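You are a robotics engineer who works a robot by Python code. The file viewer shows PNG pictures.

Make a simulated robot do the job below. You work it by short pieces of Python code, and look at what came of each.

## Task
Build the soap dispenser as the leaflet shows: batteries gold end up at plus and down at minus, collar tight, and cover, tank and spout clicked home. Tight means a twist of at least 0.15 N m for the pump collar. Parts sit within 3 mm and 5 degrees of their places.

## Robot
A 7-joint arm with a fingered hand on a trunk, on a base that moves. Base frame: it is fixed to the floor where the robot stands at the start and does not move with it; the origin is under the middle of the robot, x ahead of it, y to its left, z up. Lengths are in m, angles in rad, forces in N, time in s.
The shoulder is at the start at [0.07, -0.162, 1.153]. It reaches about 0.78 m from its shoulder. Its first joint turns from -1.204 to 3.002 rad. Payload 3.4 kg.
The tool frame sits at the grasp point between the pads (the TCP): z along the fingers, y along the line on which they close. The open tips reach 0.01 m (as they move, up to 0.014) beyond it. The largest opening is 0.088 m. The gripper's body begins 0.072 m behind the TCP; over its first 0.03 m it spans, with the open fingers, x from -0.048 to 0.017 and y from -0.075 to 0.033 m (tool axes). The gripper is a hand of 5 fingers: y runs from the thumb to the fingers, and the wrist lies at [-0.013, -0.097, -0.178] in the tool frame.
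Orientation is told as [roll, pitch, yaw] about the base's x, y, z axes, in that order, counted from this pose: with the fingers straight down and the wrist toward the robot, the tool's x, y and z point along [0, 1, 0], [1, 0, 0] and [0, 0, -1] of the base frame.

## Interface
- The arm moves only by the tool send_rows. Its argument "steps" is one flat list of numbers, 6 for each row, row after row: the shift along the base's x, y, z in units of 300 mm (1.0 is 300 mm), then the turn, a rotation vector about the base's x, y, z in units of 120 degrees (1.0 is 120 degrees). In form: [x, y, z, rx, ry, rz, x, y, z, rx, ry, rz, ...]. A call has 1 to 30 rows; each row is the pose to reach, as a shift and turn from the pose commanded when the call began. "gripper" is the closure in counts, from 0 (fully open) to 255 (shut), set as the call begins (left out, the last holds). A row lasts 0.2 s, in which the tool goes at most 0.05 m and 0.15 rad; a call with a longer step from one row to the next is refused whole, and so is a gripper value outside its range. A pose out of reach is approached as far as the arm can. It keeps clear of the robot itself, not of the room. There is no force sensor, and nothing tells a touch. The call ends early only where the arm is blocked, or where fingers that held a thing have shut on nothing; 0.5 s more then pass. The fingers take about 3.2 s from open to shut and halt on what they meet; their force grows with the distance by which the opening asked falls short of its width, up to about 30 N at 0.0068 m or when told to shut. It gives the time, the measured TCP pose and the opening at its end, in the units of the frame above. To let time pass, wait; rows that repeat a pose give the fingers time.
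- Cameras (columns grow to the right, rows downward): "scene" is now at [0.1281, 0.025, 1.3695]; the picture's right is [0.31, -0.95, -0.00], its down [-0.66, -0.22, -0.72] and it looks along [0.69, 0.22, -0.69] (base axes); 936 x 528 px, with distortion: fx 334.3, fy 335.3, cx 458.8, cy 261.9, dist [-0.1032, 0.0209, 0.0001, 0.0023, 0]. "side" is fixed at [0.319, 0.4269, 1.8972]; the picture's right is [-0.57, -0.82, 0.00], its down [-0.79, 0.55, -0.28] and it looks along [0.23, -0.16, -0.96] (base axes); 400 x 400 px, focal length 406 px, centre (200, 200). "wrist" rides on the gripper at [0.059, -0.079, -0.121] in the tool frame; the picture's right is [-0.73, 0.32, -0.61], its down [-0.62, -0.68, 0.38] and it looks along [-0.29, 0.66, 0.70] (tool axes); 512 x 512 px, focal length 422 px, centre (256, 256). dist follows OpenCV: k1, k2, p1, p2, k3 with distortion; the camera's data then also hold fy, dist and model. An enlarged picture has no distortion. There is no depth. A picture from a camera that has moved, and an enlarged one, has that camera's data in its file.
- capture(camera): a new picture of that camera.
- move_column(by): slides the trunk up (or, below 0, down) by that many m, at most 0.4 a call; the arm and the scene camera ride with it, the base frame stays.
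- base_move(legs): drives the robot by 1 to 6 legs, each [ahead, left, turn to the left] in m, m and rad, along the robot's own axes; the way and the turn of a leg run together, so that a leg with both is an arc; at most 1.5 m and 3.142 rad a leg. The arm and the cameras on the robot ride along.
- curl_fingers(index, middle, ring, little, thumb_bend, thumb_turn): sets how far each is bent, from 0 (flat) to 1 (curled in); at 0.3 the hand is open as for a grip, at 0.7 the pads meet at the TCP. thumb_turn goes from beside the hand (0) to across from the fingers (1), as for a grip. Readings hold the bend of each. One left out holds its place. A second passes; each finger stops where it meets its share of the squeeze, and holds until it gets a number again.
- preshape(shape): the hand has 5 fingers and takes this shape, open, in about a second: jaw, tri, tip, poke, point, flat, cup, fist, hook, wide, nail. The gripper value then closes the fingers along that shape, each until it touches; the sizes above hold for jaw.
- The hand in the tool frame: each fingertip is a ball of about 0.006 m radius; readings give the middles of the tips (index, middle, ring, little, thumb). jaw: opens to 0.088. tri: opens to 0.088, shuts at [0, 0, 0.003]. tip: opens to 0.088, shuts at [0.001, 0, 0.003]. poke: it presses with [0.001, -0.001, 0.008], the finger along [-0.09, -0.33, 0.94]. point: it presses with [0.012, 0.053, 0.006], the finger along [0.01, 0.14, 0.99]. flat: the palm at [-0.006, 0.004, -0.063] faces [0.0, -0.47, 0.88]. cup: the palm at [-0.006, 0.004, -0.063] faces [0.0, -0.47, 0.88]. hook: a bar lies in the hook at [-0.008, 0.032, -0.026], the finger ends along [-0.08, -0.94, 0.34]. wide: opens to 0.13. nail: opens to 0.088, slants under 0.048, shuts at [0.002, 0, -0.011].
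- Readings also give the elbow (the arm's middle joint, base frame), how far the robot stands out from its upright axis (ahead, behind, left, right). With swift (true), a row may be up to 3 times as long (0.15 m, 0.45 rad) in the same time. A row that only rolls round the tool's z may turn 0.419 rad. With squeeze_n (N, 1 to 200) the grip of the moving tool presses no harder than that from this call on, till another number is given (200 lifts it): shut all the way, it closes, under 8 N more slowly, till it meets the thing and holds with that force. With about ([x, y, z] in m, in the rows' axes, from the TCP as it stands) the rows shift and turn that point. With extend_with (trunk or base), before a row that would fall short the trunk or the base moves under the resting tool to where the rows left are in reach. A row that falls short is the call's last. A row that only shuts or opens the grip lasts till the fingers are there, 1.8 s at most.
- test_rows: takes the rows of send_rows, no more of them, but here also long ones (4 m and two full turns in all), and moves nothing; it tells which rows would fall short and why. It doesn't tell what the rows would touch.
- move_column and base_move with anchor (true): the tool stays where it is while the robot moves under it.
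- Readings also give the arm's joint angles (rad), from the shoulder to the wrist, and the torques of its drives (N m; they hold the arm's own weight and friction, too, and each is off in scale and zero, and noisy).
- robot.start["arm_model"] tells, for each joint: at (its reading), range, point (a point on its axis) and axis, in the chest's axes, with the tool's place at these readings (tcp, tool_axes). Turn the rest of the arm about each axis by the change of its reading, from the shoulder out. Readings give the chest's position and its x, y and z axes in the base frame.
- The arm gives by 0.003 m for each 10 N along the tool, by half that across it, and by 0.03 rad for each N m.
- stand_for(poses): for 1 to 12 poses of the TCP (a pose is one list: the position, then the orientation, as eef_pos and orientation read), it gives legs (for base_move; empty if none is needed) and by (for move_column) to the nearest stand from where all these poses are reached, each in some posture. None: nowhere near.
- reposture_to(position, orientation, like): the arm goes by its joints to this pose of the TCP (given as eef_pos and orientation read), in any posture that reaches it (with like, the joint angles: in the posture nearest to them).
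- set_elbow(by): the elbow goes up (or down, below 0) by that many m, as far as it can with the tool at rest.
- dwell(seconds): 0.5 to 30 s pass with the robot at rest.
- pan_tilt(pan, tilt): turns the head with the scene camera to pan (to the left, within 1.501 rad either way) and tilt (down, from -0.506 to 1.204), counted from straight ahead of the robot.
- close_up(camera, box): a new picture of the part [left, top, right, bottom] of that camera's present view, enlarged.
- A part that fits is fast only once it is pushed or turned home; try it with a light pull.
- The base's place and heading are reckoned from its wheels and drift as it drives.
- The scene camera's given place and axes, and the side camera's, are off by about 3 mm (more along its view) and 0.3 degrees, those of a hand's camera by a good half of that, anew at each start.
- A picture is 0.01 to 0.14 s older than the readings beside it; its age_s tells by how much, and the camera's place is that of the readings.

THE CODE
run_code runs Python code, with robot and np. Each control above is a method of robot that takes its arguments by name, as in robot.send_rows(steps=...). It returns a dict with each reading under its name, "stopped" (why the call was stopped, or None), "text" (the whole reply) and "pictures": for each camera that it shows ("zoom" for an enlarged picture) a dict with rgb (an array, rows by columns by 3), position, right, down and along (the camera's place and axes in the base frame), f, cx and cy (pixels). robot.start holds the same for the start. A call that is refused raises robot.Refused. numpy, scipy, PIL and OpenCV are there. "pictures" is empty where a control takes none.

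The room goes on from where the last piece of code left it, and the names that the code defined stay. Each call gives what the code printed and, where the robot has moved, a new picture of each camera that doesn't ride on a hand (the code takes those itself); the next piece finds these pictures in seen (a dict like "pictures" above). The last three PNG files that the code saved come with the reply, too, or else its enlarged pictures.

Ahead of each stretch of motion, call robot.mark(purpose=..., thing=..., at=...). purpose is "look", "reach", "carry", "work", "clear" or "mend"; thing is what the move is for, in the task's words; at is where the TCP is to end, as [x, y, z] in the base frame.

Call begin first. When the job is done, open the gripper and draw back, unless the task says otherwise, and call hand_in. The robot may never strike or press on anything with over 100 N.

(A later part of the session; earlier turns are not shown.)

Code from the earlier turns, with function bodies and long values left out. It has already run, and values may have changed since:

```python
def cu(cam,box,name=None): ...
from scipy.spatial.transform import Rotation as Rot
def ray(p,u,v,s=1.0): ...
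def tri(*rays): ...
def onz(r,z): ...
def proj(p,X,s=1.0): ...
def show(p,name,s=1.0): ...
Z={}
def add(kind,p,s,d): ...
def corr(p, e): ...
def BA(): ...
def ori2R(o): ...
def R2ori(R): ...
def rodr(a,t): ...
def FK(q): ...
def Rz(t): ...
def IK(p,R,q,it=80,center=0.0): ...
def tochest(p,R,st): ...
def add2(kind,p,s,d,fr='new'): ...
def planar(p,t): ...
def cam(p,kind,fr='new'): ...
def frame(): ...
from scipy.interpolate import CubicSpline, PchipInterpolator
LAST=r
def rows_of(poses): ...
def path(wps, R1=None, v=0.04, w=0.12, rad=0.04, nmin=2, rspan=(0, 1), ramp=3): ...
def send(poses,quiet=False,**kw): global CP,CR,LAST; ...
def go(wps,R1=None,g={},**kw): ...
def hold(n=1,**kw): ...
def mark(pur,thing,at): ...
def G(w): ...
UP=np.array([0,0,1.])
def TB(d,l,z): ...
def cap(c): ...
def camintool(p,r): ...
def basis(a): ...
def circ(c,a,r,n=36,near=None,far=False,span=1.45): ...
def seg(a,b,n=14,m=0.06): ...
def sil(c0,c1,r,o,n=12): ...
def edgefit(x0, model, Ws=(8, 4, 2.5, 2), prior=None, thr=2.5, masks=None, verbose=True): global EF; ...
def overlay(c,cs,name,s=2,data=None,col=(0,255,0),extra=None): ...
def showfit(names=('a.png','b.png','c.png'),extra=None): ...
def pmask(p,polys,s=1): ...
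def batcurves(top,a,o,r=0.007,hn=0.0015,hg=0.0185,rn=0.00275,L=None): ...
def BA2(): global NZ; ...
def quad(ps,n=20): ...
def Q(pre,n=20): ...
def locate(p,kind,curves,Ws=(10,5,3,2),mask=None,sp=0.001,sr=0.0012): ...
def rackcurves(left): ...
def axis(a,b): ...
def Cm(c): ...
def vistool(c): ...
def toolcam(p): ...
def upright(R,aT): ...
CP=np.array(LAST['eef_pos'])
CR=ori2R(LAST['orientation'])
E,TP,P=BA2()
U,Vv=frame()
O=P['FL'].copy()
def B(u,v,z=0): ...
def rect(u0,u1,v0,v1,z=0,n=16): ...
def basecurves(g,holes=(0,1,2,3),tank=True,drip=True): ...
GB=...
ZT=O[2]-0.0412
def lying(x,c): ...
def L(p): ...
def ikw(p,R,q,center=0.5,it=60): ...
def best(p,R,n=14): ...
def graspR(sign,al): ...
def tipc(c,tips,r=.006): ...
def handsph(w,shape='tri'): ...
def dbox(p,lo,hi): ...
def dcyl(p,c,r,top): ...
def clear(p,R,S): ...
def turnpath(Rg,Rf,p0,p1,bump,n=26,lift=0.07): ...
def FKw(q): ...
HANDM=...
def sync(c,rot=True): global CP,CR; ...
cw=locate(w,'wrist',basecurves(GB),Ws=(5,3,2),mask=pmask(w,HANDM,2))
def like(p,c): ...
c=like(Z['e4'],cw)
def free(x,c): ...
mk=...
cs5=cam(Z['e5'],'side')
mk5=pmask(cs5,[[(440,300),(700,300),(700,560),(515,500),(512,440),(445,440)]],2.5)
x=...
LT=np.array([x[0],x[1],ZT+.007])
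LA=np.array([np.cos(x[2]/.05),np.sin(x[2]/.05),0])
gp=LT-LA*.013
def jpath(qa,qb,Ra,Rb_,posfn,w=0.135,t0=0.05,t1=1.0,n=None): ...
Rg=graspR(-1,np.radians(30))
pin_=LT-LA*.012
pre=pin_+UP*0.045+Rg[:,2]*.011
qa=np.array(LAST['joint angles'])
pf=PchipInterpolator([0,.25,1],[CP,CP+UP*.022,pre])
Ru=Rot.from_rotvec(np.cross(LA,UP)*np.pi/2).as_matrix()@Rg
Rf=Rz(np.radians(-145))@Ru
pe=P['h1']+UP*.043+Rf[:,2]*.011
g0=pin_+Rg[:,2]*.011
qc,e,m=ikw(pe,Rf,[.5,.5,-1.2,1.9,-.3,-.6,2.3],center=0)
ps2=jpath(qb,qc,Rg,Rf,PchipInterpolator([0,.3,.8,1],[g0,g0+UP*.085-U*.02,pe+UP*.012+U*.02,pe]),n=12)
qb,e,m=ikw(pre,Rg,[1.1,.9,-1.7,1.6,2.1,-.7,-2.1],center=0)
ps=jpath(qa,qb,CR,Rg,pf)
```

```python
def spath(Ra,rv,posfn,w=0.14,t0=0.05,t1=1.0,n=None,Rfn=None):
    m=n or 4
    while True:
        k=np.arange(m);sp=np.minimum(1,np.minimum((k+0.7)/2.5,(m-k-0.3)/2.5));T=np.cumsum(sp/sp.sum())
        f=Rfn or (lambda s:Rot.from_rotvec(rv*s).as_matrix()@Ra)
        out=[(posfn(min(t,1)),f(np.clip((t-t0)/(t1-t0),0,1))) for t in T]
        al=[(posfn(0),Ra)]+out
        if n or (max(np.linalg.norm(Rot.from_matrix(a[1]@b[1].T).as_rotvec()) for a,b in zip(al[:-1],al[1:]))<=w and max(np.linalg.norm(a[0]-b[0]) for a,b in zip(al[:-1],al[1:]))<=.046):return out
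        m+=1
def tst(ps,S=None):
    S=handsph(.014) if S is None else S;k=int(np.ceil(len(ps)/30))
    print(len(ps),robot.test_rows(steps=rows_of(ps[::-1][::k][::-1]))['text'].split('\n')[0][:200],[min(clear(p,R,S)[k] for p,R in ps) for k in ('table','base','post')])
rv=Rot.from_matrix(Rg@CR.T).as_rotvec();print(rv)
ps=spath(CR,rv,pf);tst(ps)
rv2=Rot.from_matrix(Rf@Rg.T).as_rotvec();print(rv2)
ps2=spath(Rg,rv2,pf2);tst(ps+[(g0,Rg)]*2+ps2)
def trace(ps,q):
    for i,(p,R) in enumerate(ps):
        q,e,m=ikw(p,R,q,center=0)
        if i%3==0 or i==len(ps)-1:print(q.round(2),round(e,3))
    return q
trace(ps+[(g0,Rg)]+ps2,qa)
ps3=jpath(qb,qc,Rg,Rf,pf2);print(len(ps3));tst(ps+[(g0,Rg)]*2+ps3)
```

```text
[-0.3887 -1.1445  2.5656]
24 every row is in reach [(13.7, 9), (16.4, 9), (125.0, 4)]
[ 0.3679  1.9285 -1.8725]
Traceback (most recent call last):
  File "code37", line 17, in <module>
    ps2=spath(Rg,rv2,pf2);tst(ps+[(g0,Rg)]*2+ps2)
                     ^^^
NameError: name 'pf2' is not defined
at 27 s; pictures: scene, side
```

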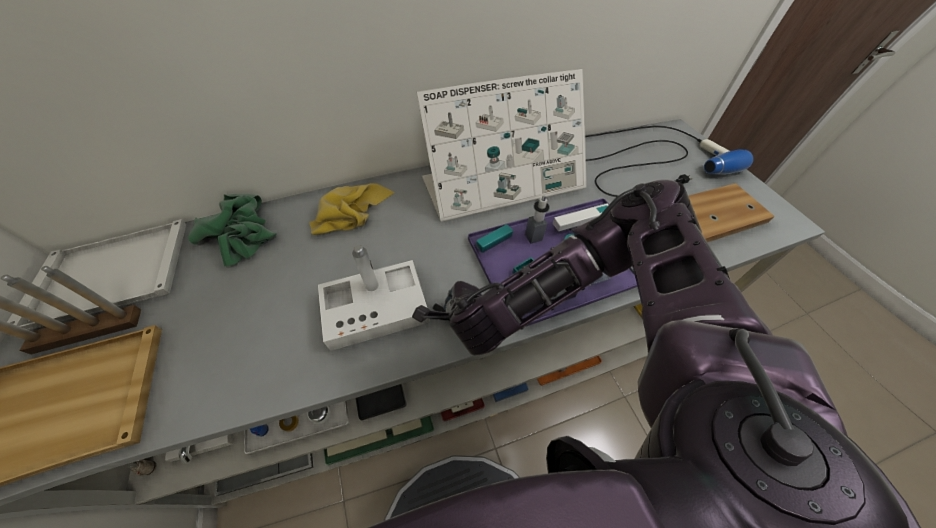

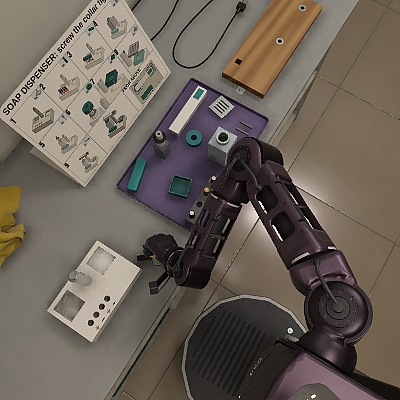

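```python
pf2=PchipInterpolator([0,.3,.8,1],[g0,g0+UP*.085-U*.02,pe+UP*.012+U*.02,pe])
ps2=spath(Rg,rv2,pf2);tst(ps+[(g0,Rg)]*2+ps2)
def trace(ps,q):
    for i,(p,R) in enumerate(ps):
        q,e,m=ikw(p,R,q,center=0)
        if i%3==0 or i==len(ps)-1:print(q.round(2),round(e,3))
    return q
trace(ps+[(g0,Rg)]+ps2,qa)
ps3=jpath(qb,qc,Rg,Rf,pf2);print(len(ps3));tst(ps+[(g0,Rg)]*2+ps3)
```

```text
49 every row is in reach [(-14.1, 0), (13.7, 9), (20.4, 25)]
[ 1.27  0.74 -2.11  2.16  0.21 -1.39  2.58] 0.0
[ 1.33  0.78 -2.2   2.21  0.06 -1.31  2.44] 0.0
[ 1.41  0.84 -2.34  2.21 -0.21 -1.1   2.24] 0.0
[ 1.48  0.89 -2.44  2.15 -0.49 -0.83  2.11] 0.0
[ 1.52  0.92 -2.47  2.05 -0.81 -0.54  2.06] 0.0
[ 1.44  0.99 -2.29  1.94 -1.4  -0.18  2.25] 0.0
[ 1.65  0.82 -2.57  1.84 -2.31 -0.31  2.98] 0.0
[ 1.77  0.67 -2.57  1.77 -2.66 -0.44  3.  ] 0.091
[ 1.61  0.61 -2.57  1.6  -2.78 -0.48  3.  ] 0.057
[ 1.73  0.64 -2.57  1.7  -2.67 -0.52  3.  ] 0.098
[ 1.83  0.69 -2.57  1.79 -2.37 -0.61  3.  ] 0.147
[ 1.76  0.7  -2.57  1.81 -2.05 -0.65  3.  ] 0.131
[ 1.62  0.63 -2.57  1.82 -1.61 -0.65  3.  ] 0.064
[ 1.28  0.66 -2.09  1.85 -1.03 -0.49  2.83] 0.0
[ 1.22  0.53 -2.05  1.88 -0.63 -0.76  2.81] 0.0
[ 1.11  0.45 -1.95  1.9  -0.4  -0.98  2.91] 0.0
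[ 1.07  0.43 -1.91  1.9  -0.34 -1.05  2.95] 0.0
33
59 would fall short: row 23, 24, 25, 26, 27, 28, 29, 30 (row 23: joint 6, 7 at its end (1 is at the shoulder); short by 0.023 m and 0.157 rad; another posture of the arm reaches the last pose; with exten [(-14.1, 0), (12.2, 9), (4.5, 33)]
at 27 s; pictures: scene, side
```

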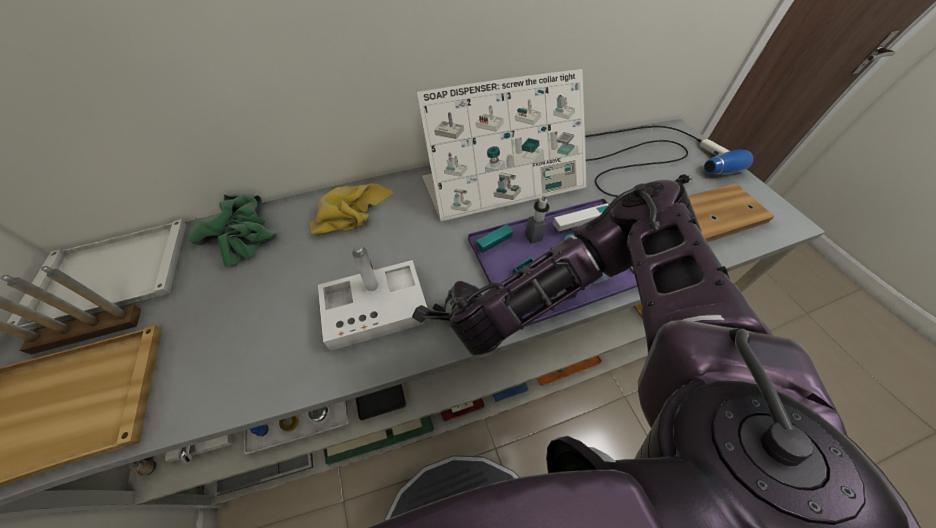

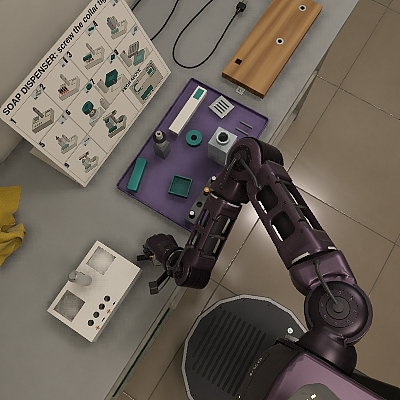

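```python
def bumped(Ra,rv,b):
    def f(s):
        R=Rot.from_rotvec(rv*s).as_matrix()@Ra;ha=R@np.array([0,.6,.8]);ax=np.cross(ha,-UP);ax/=np.linalg.norm(ax)
        return Rot.from_rotvec(ax*b*np.sin(np.pi*s)**2).as_matrix()@R
    return f
ps=spath(CR,rv,pf,Rfn=bumped(CR.copy(),rv,0.3));trace(ps,qa)
t=robot.test_rows(steps=rows_of(ps))['text'];print(len(ps),t[:200],[min(clear(p,R,handsph(.014))[k] for p,R in ps) for k in ('table','base','post')])
assert t.startswith('every')
mark('mend','fallen battery',g0)
r=send(ps);print(r['joint angles'])
r=robot.preshape(shape='nail');print(r['bend'],r['fingertips']);LAST=r
w=cap('wrist');show(w,'a.png',2)
s=cu('scene',[380,230,540,350],'b.png')
```

```text
[ 1.27  0.74 -2.11  2.16  0.21 -1.39  2.58] 0.0
[ 1.34  0.78 -2.19  2.2   0.1  -1.3   2.44] 0.0
[ 1.47  0.82 -2.31  2.2   0.03 -1.04  2.17] 0.0
[ 1.62  0.8  -2.45  2.14  0.02 -0.75  1.91] 0.0
[ 1.72  0.75 -2.57  2.08 -0.08 -0.49  1.69] 0.0
[ 1.71  0.79 -2.55  2.01 -0.3  -0.24  1.48] 0.0
[ 1.56  0.91 -2.33  1.9  -0.58  0.08  1.29] 0.0
[ 1.39  0.95 -2.08  1.78 -0.68  0.42  1.  ] 0.0
[ 1.4   0.91 -2.06  1.72 -0.74  0.57  0.86] 0.0
25 every row is in reach
fingertips at the last pose, as now bent (base frame): [[0.502, 0.463, 0.888], [0.509, 0.474, 0.896], [0.515, 0.454, 0.948], [0.518, 0.458, 0.957], [0.521, 0.459, 0.893]] [(13.6, 9), (16.4, 9), (113.7, 4)]
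t 32.2 cmd [0.5129 0.4613 0.892 ] err mm [-0.3  2.9  0.8] rot [-0.     0.001  0.003] w 0.0112 tq [11.04, -0.34, 3.5, 0.8, 0.19, 0.0, 0.05]
[1.518, 0.855, -2.232, 1.726, -0.559, 0.513, 0.73]
[0.31, 0.92, 0.95, 0.96, 0.33, 0.97] [[0.0008, 0.0472, 0.0018], [-0.0081, -0.0045, -0.0371], [-0.0213, -0.0056, -0.0474], [-0.0299, -0.0063, -0.0518], [-0.0005, -0.0481, 0.0015]]
at 33 s; pictures: scene, side, a.png, b.png
```

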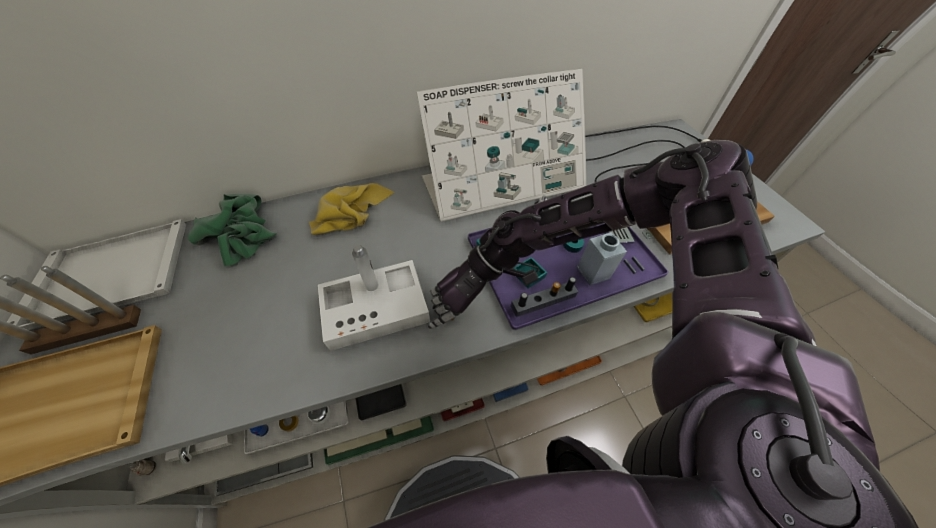

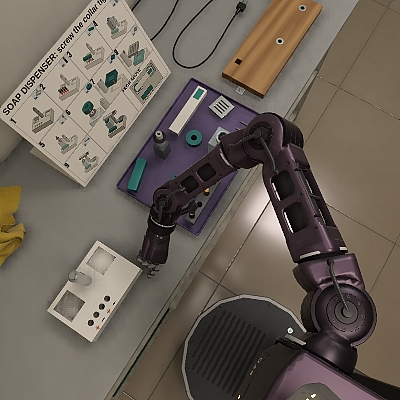

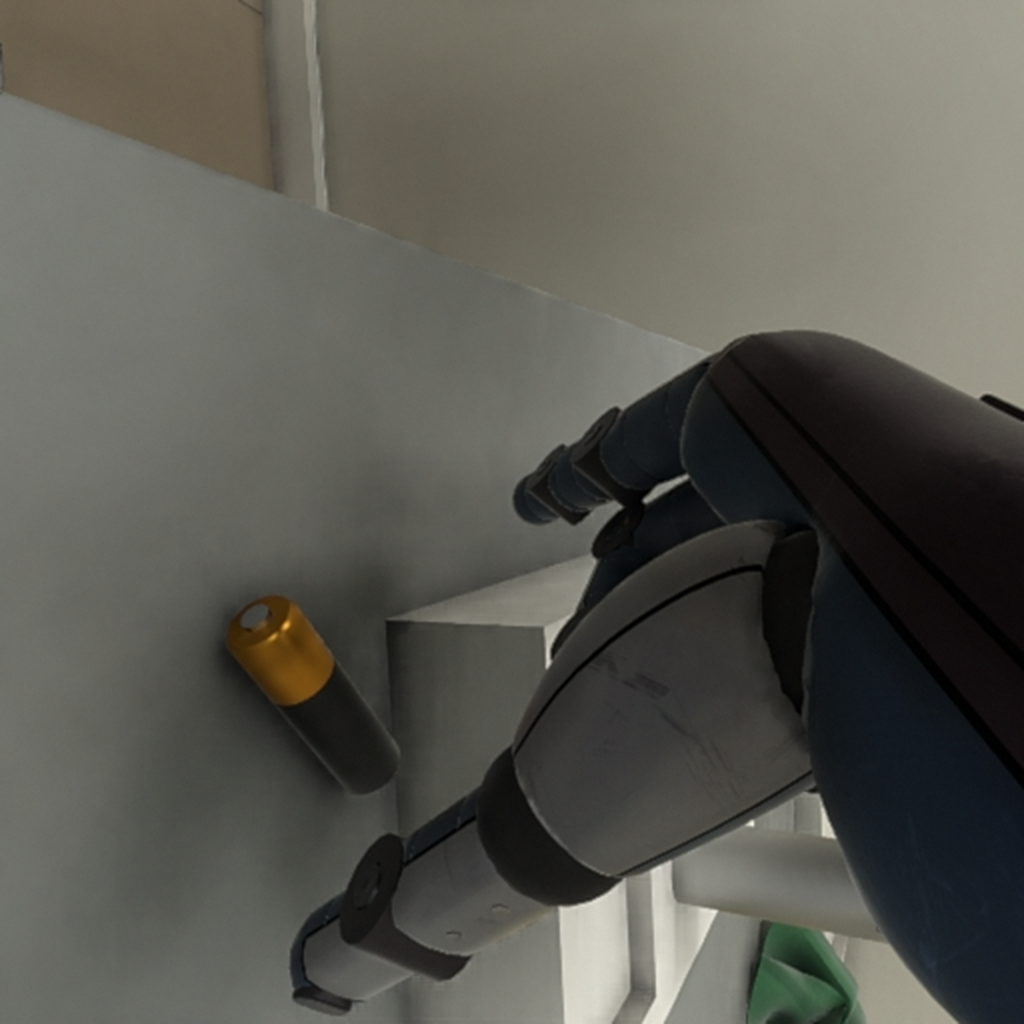

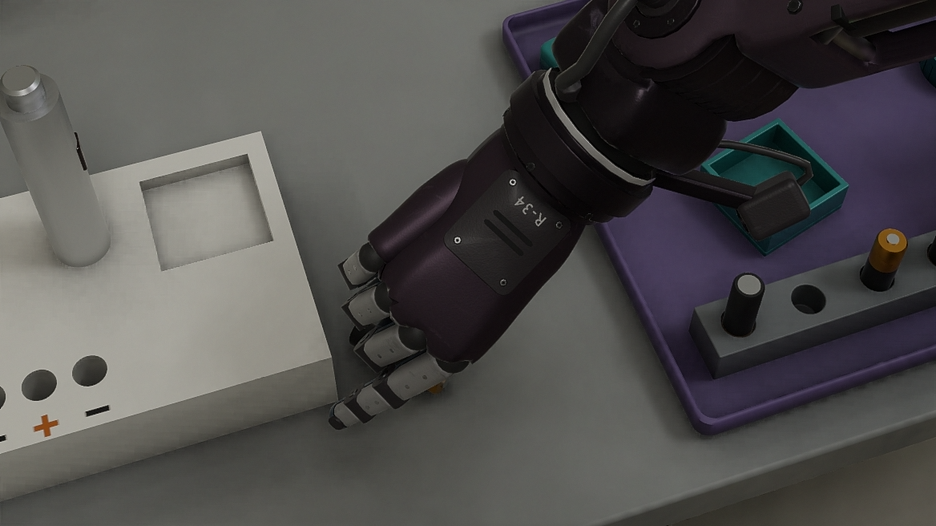

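```python
cs=locate(s,'scene',basecurves(GB)+rackcurves(['b1']),Ws=(6,3,2))
si=cu('side',[115,185,210,280]);ci=cam(si,'side')
def lyingfull(c): 
    o=c['position'];return [circ(LT,LA,.0028,16),circ(LT-LA*.0177,LA,.007,near=o,span=1.3),circ(LT-LA*.0495,LA,.007,near=o,span=1.2)]+sil(LT-LA*.003,LT-LA*.048,.007,o,20)
zb=ZT-O[2]
vert=[seg(B(GB[1],GB[2]),B(GB[1],GB[2],zb)),seg(B(GB[1],GB[2],zb),B(GB[1],GB[3],zb),30),seg(B(GB[0],GB[2],zb),B(GB[1],GB[2],zb),40)]
cw=locate(w,'wrist',basecurves(GB)+vert+lyingfull(cam(w,'wrist')),Ws=(6,3,2),mask=pmask(w,[[(510,490),(740,320),(1024,390),(1024,1024),(900,1024),(810,790),(560,910),(330,1024),(280,950),(500,750),(590,560)]],2));showfit()
tp,tR=vistool(cw);print((tp-CP)*1000)
S=handsph(.088)
for c_,n_ in ((cs,'b.png'),(ci,'c.png')): overlay(c_,[circ(tp+tR@k[:3],tp+tR@k[:3]-c_['position'],k[3]) for k in S[[0,21,25,29,33,55]]],n_,1.5 if n_=='b.png' else 2.5)
```

```text
edgefit n [367] med 0.23 sd [0.56 0.52 0.22 0.77 0.8  0.29]
 loc scene [ 0.1 -0.3 -0.2 -0.8 -0.2  0.3]
edgefit n [191] med 0.26 sd [0.24 0.2  0.35 0.96 1.04 1.09]
 loc wrist [ 0.9 -1.7  2.2 -0.5  0.1  1.5]
[-2.649   4.0269  1.2262]
at 33 s; pictures: a.png, b.png, c.png
```

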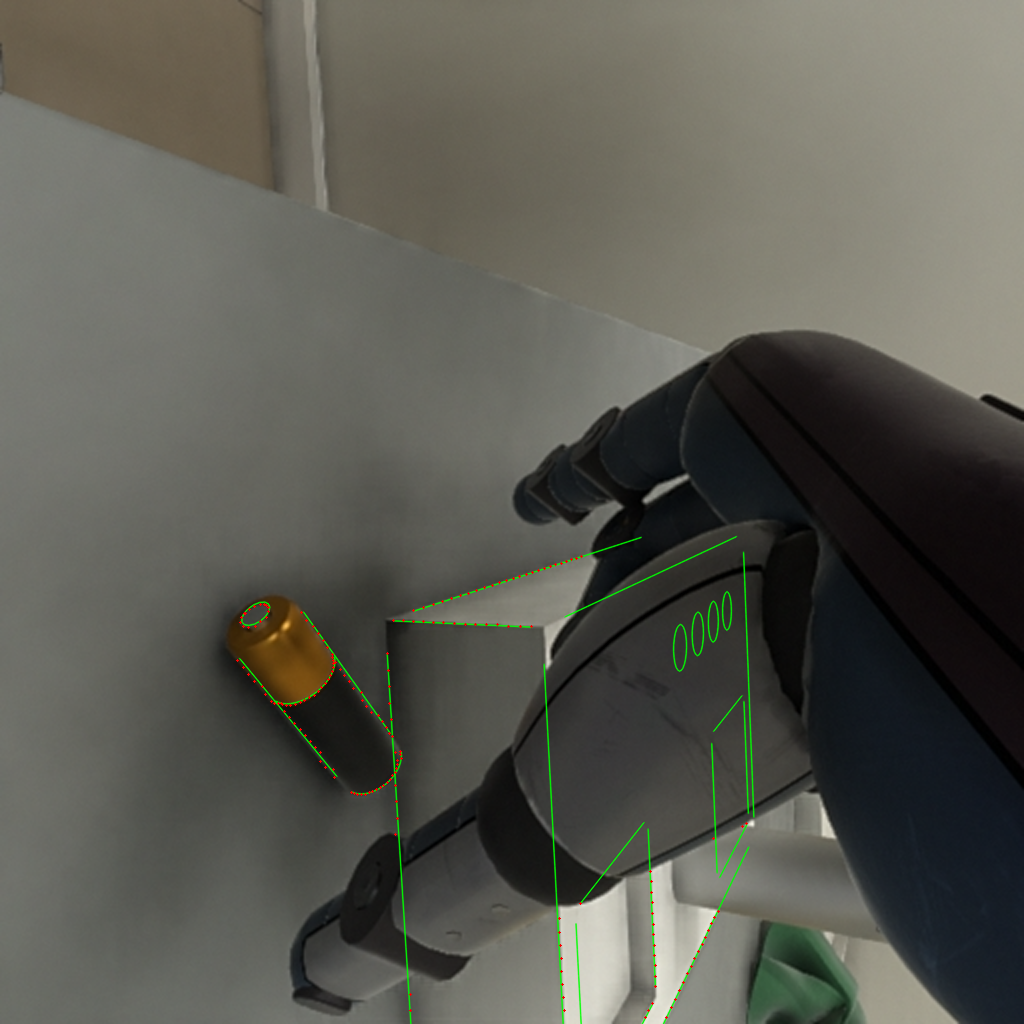

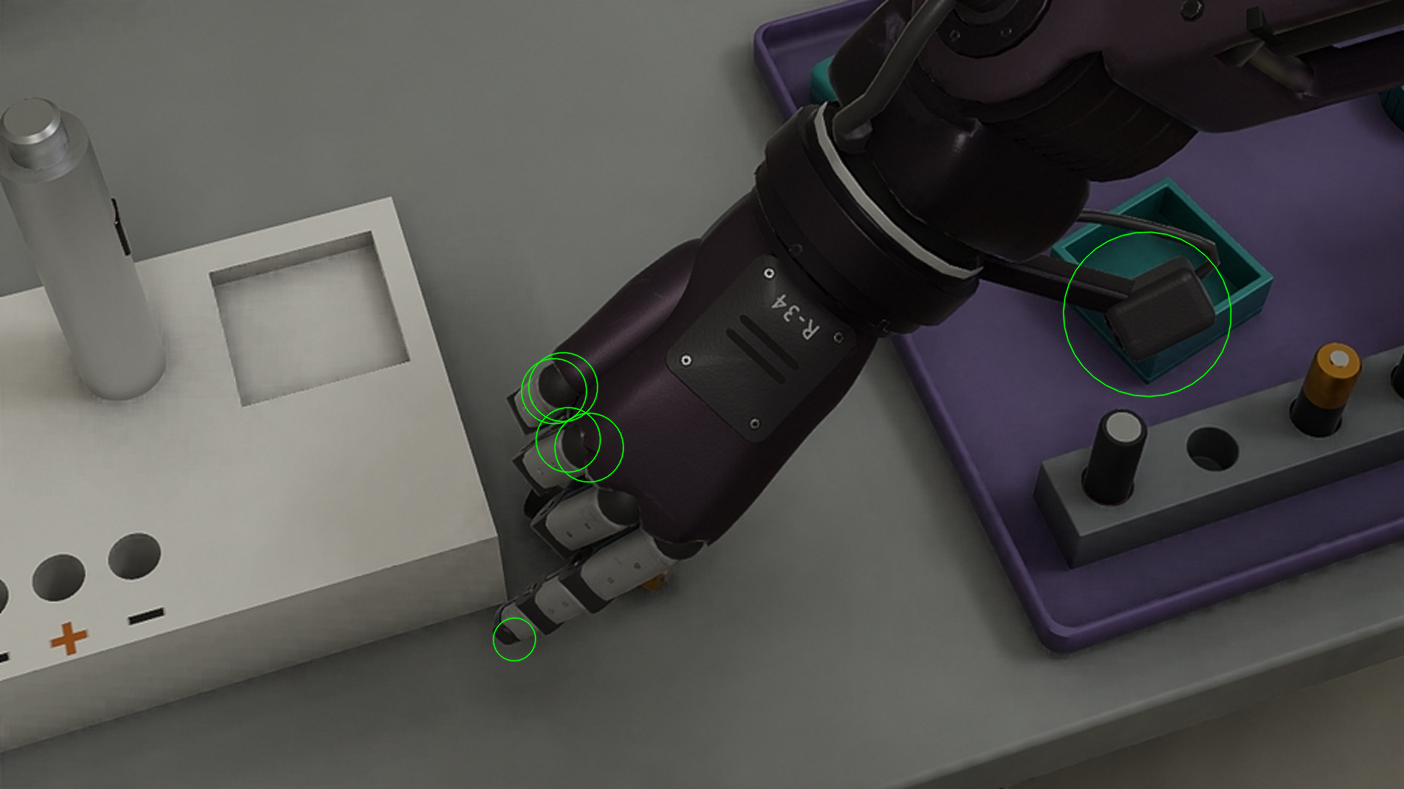

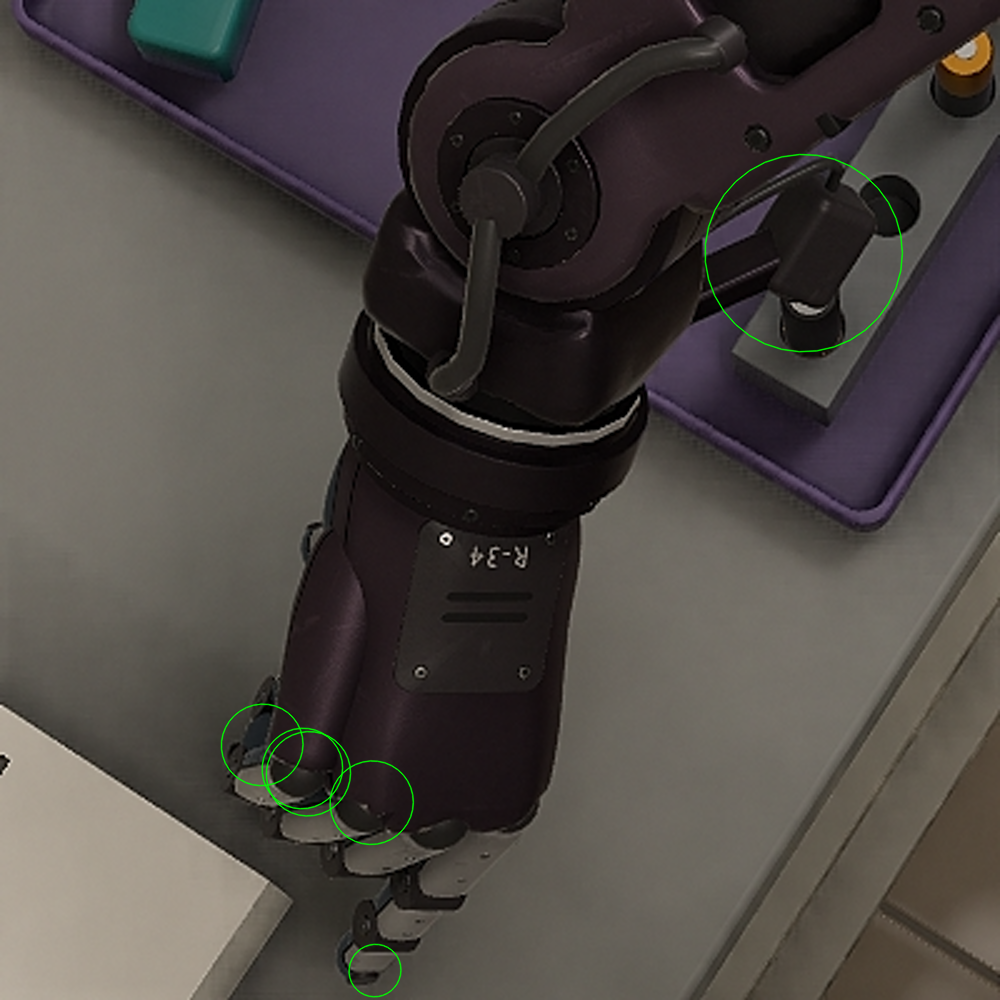

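```python
for k,(a,b) in dict(cam=((1162,309),(822,245)),mid=((556,530),(358,850)),ring=((538,470),(295,818)),lit=((527,408),(250,780))).items():
    X,e=tri(ray(cs,*a,1.5),ray(ci,*b,2.5));print(k,tR.T@(X-tp),e)
sync(cw)
Rg=graspR(-1,np.radians(26))
NP_=np.array([0.001,0,-0.009])
tg=pin_+UP*0.018-Rg@NP_
r=go([tg],Rg,v=0.005,g=dict(gripper=G(0.025)));print(r['fingertips'],r['bend'])
Z['n1']=cu('wrist',[100,230,320,450]);c=toolcam(Z['n1']);overlay(c,tipc(c,r['fingertips']),'a.png')
s=cu('scene',[400,270,500,340],'b.png')
```

```text
cam [ 0.0636 -0.0878 -0.1379] 0.000586873329059389
mid [-0.0077  0.0261 -0.022 ] 0.0018248124974493043
ring [-0.0234  0.0184 -0.0254] 0.0003341460786271768
lit [-0.0382  0.0114 -0.0364] 0.0005827203343873637
sync mm [-2.6  4.   1.2] [-0.0012  0.0028  0.0009]
t 35.1 cmd [0.5126 0.4607 0.8669] err mm [ 1.6 -3.3  0.1] rot [-0.003 -0.001  0.   ] w 0.0244 tq [10.35, 0.53, 3.7, 0.25, 0.26, 0.21, -0.02]
[[0.0029, 0.0187, -0.0099], [-0.0066, -0.0025, -0.0394], [-0.0205, -0.0058, -0.0459], [-0.0299, -0.0063, -0.0518], [0.0004, -0.0194, -0.0123]] [0.7, 0.93, 0.95, 0.96, 0.5, 1.0]
at 35 s; pictures: scene, side, a.png, b.png
```

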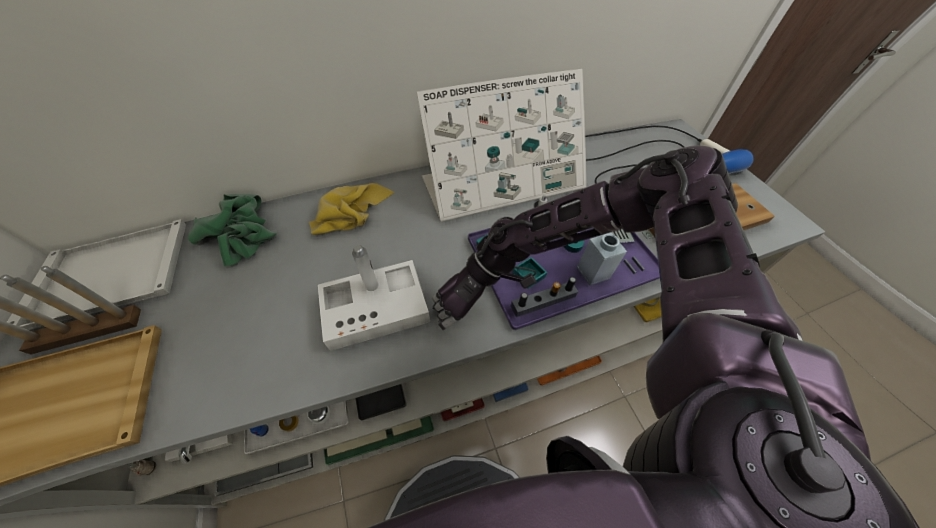

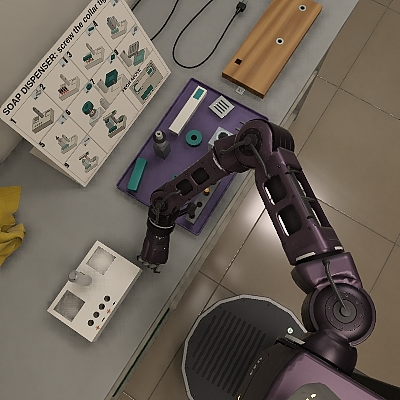

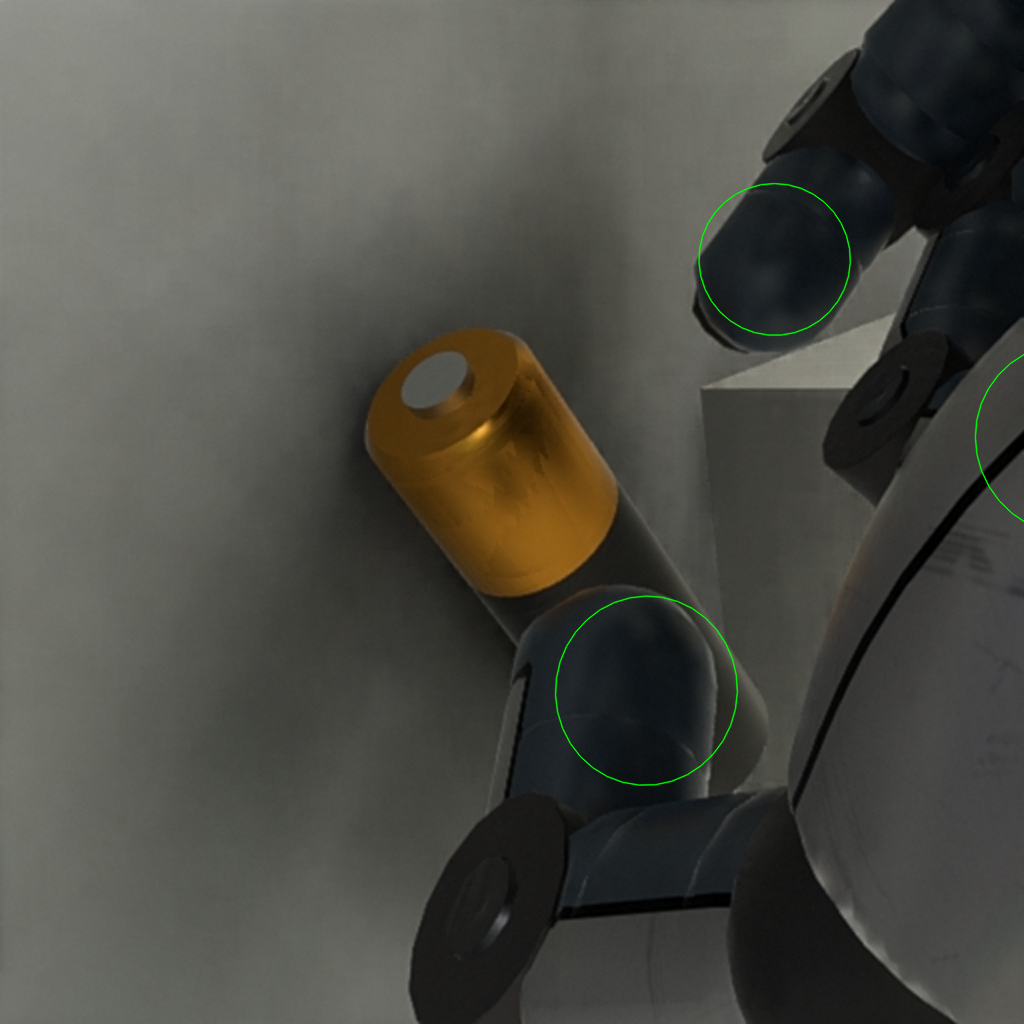

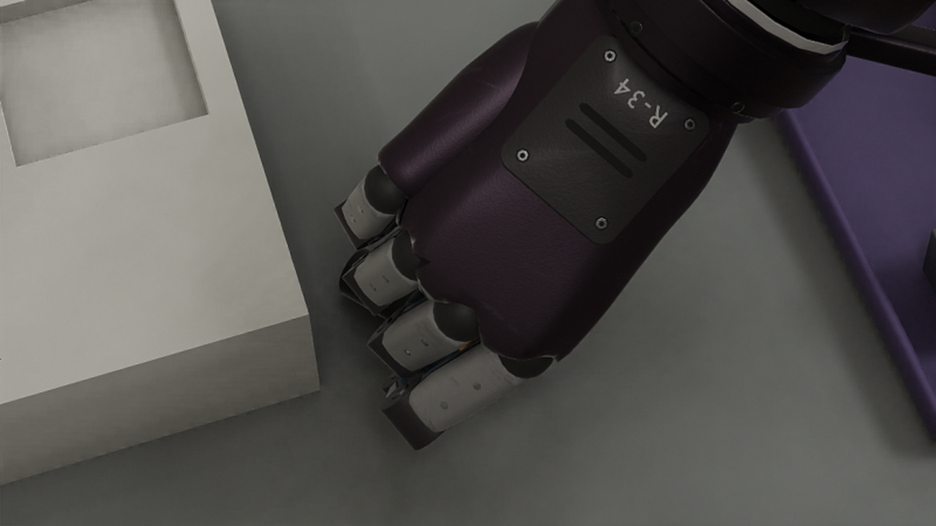

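```python
CAL=[]
NAILM=[[(480,520),(740,320),(1024,390),(1024,1024),(900,1024),(810,790),(600,960),(360,920),(410,700),(510,690),(560,600)]]
def wloc(curves,mask=HANDM,Ws=(6,3,2)):
    w=cap('wrist');c=locate(w,'wrist',curves(cam(w,'wrist')) if callable(curves) else curves,Ws=Ws,mask=pmask(w,mask,2))
    CAL.append(({k:v for k,v in w.items() if k!='rgb'},{k:v for k,v in c.items() if k!='rgb'},LAST['eef_pos'],LAST['orientation']))
    tp,tR=vistool(c);print(' vis-cmd',((tp-CP)*1000).round(1),' vis-read (tool)',(tR.T@(tp-LAST['eef_pos'])*1000).round(1))
    return c
cw=wloc(lambda c:basecurves(GB,holes=())+vert+lyingfull(c),NAILM);sync(cw)
pin_=LT-LA*.0125;g0=pin_-Rg@NP_+UP*(0.0060-0.007)
go([g0],Rg,v=0.006)
Z['n2']=cu('wrist',[100,230,320,450]);show(Z['n2'],'a.png',2)
r=hold(4,gripper=255,squeeze_n=5);print(r['fingertips'],r['bend'])
Z['n3']=cu('wrist',[100,230,320,450]);show(Z['n3'],'b.png',2)
```

```text
edgefit n [101] med 0.33 sd [0.21 0.21 0.42 1.12 1.08 1.1 ]
 loc wrist [ 0.9 -2.   2.6  0.2 -0.1  1. ]
 vis-cmd [-1.6  0.4 -0.4]  vis-read (tool) [-1.3  4.6  1.2]
sync mm [-1.6  0.4 -0.4] [-0.0008  0.0001  0.0009]
t 36.6 cmd [0.5128 0.4611 0.8479] err mm [ 4.  -2.1 -0.3] rot [-0.003 -0.001  0.   ] w 0.0244 tq [11.08, 0.62, 3.55, 0.61, 0.23, 0.12, 0.01]
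t 38.2 cmd [0.5128 0.4611 0.8479] err mm [ 4.5 -4.5  0.7] rot [-0.003 -0.001  0.   ] w 0.0102 tq [11.05, 0.74, 3.47, 0.37, 0.22, 0.08, 0.01]
[[0.0025, 0.0107, -0.0104], [-0.0069, -0.0028, -0.0446], [-0.0214, -0.0057, -0.0501], [-0.0302, -0.0062, -0.0544], [0.0015, -0.0134, -0.0121]] [0.74, 0.97, 0.98, 0.99, 0.5, 1.0]
at 38 s; pictures: scene, side, a.png, b.png
```

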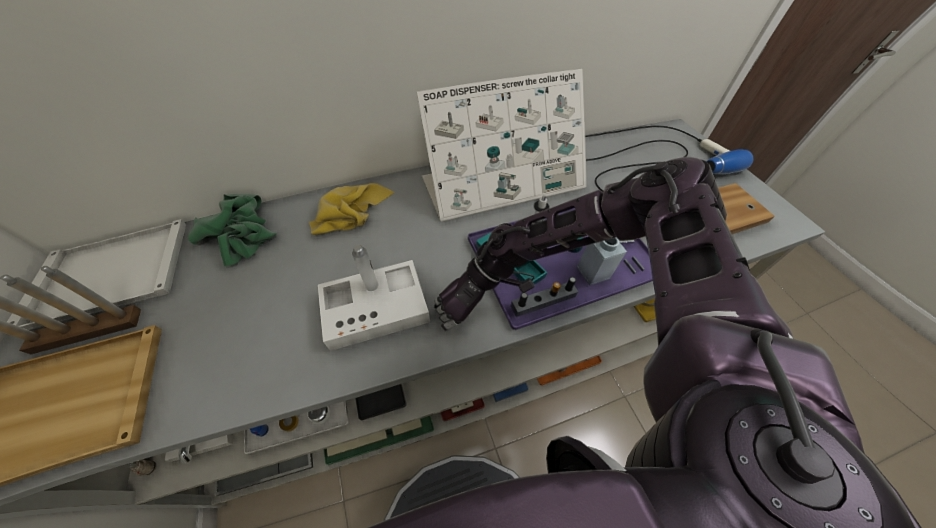

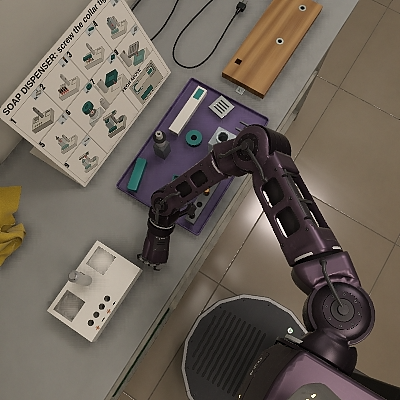

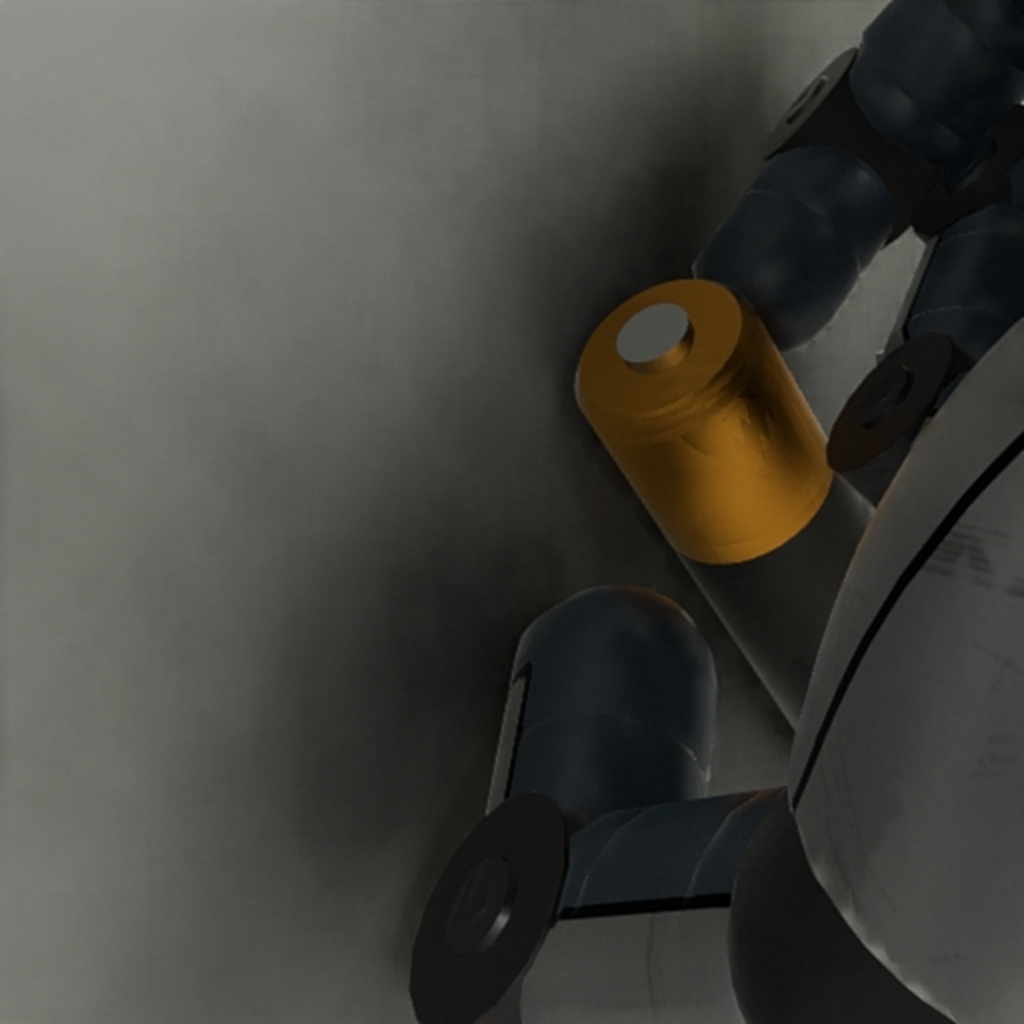

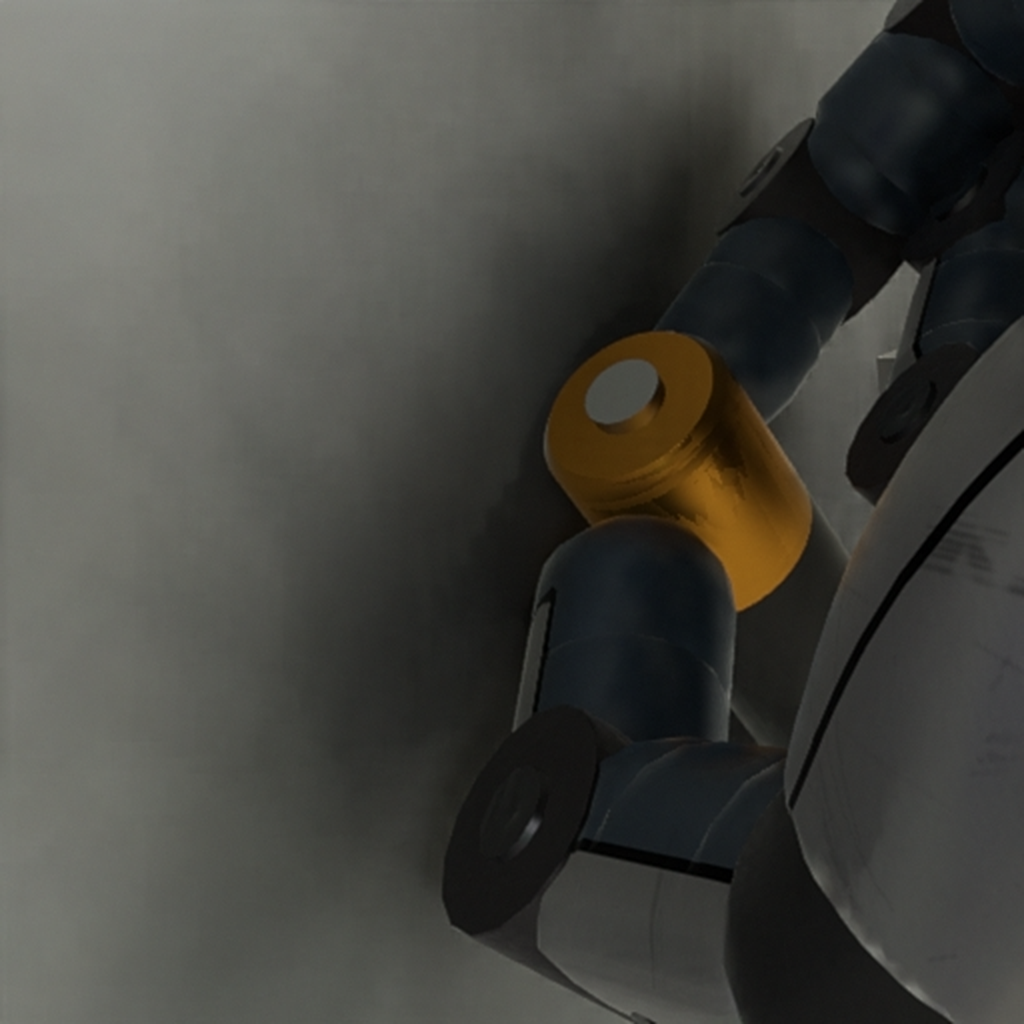

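```python
def fitbat(c,top0,a0,mask,Ws=(10,5,3,2),gold=True,prior=None,others=()):
    a0,e1,e2=basis(np.array(a0,float))
    def ax(x): v=a0+e1*x[3]/.05+e2*x[4]/.05;return v/np.linalg.norm(v)
    def cur(x,c):
        a=ax(x);t=x[:3];o=c['position']
        if gold: return [circ(t,a,.0028,20),circ(t-a*.0023,a,.0069,near=o,far=True),circ(t-a*.0177,a,.007,near=o,span=1.4),circ(t-a*.0498,a,.007,near=o)]+sil(t-a*.003,t-a*.049,.007,o,30)
        return [circ(t,a,.0050,20),circ(t-a*.0012,a,.0069,near=o,far=True),circ(t-a*.0328,a,.007,near=o,span=1.4),circ(t-a*.0483,a,.0069,near=o)]+sil(t-a*.002,t-a*.047,.007,o,30)
    x=edgefit([*top0,0,0],lambda x:[(k,cur(x,k)) for k in (c,*others)],masks=mask,Ws=Ws,thr=1.5,prior=prior)
    return x[:3],ax(x)
c=toolcam(Z['n2']);o,d=ray(c,653,334,2)
t2,a2=fitbat(c,o+d*.143,Rg.T@LA,[pmask(c,[[(825,450),(900,330),(1024,300),(1024,1024),(500,1024),(510,640),(620,580),(720,660),(790,760),(860,520)]],2)]);print(t2,a2,Rg.T@LA,Rg.T@(LT-CP))
c=toolcam(Z['n3']);o,d=ray(c,622,392,2)
MN=pmask(c,[[(845,460),(900,340),(1024,300),(1024,1024),(440,1024),(440,800),(532,570),(590,515),(680,515),(738,580),(742,735),(790,740),(850,560)]],2)
t3,a3=fitbat(c,o+d*.140,a2,[MN]);print(t3,a3,t3-a3*.0125);showfit(extra=tipc(c,r['fingertips']))
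```

```text
edgefit n [96] med 0.23 sd [0.15 0.26 0.36 0.31 0.3 ]
[ 0.0129  0.0003 -0.0168] [ 0.8845 -0.0306 -0.4656] [ 0.8988 -0.     -0.4384] [ 0.0118  0.     -0.0154]
edgefit n [72] med 0.41 sd [0.18 0.29 0.43 0.35 0.33]
[ 0.013  -0.0048 -0.0164] [ 0.8841 -0.0594 -0.4635] [ 0.0019 -0.0041 -0.0106]
at 38 s; pictures: a.png
```

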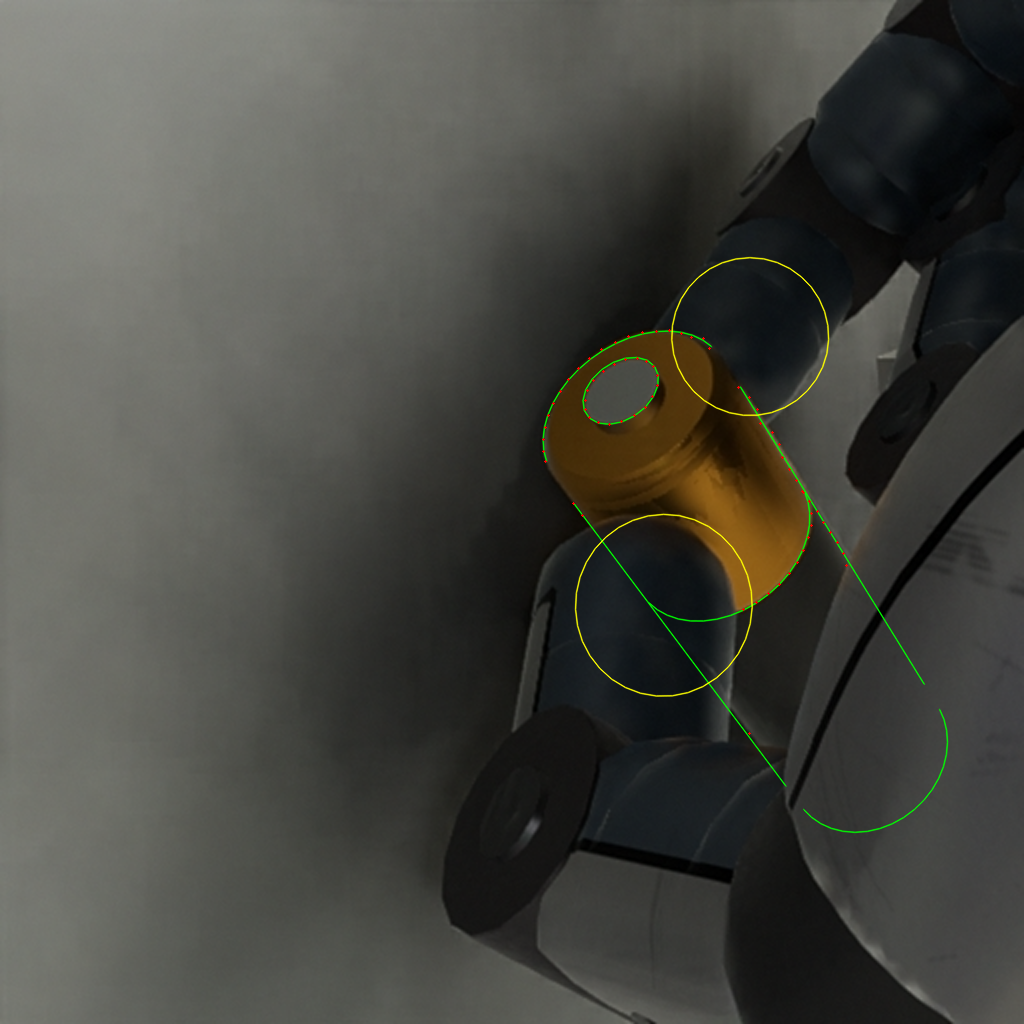

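```python
r=go([CP+UP*0.018],v=0.007);print(r['fingertips'],r['bend'])
Z['n4']=cu('wrist',[100,230,320,450]);c=toolcam(Z['n4'])
t4,a4=fitbat(c,t3,a3,[MN]);print(t4,a4,t4-a4*.0125);showfit(extra=tipc(c,r['fingertips']))
```

```text
t 39.3 cmd [0.5128 0.4611 0.8659] err mm [ 3.9 -4.8  0.8] rot [-0.003 -0.001  0.   ] w 0.0099 tq [11.0, 0.76, 3.54, 0.43, 0.26, 0.22, 0.0]
[[0.0029, 0.0081, -0.0092], [-0.0069, -0.0028, -0.0446], [-0.0214, -0.0061, -0.0506], [-0.0297, -0.0059, -0.0556], [0.0015, -0.0134, -0.0121]] [0.74, 0.97, 0.98, 0.99, 0.5, 1.0]
edgefit n [70] med 0.3 sd [0.18 0.31 0.43 0.32 0.35]
[ 0.0125 -0.0047 -0.0167] [ 0.8508 -0.0612 -0.5219] [ 0.0018 -0.004  -0.0102]
at 39 s; pictures: scene, side, a.png
```

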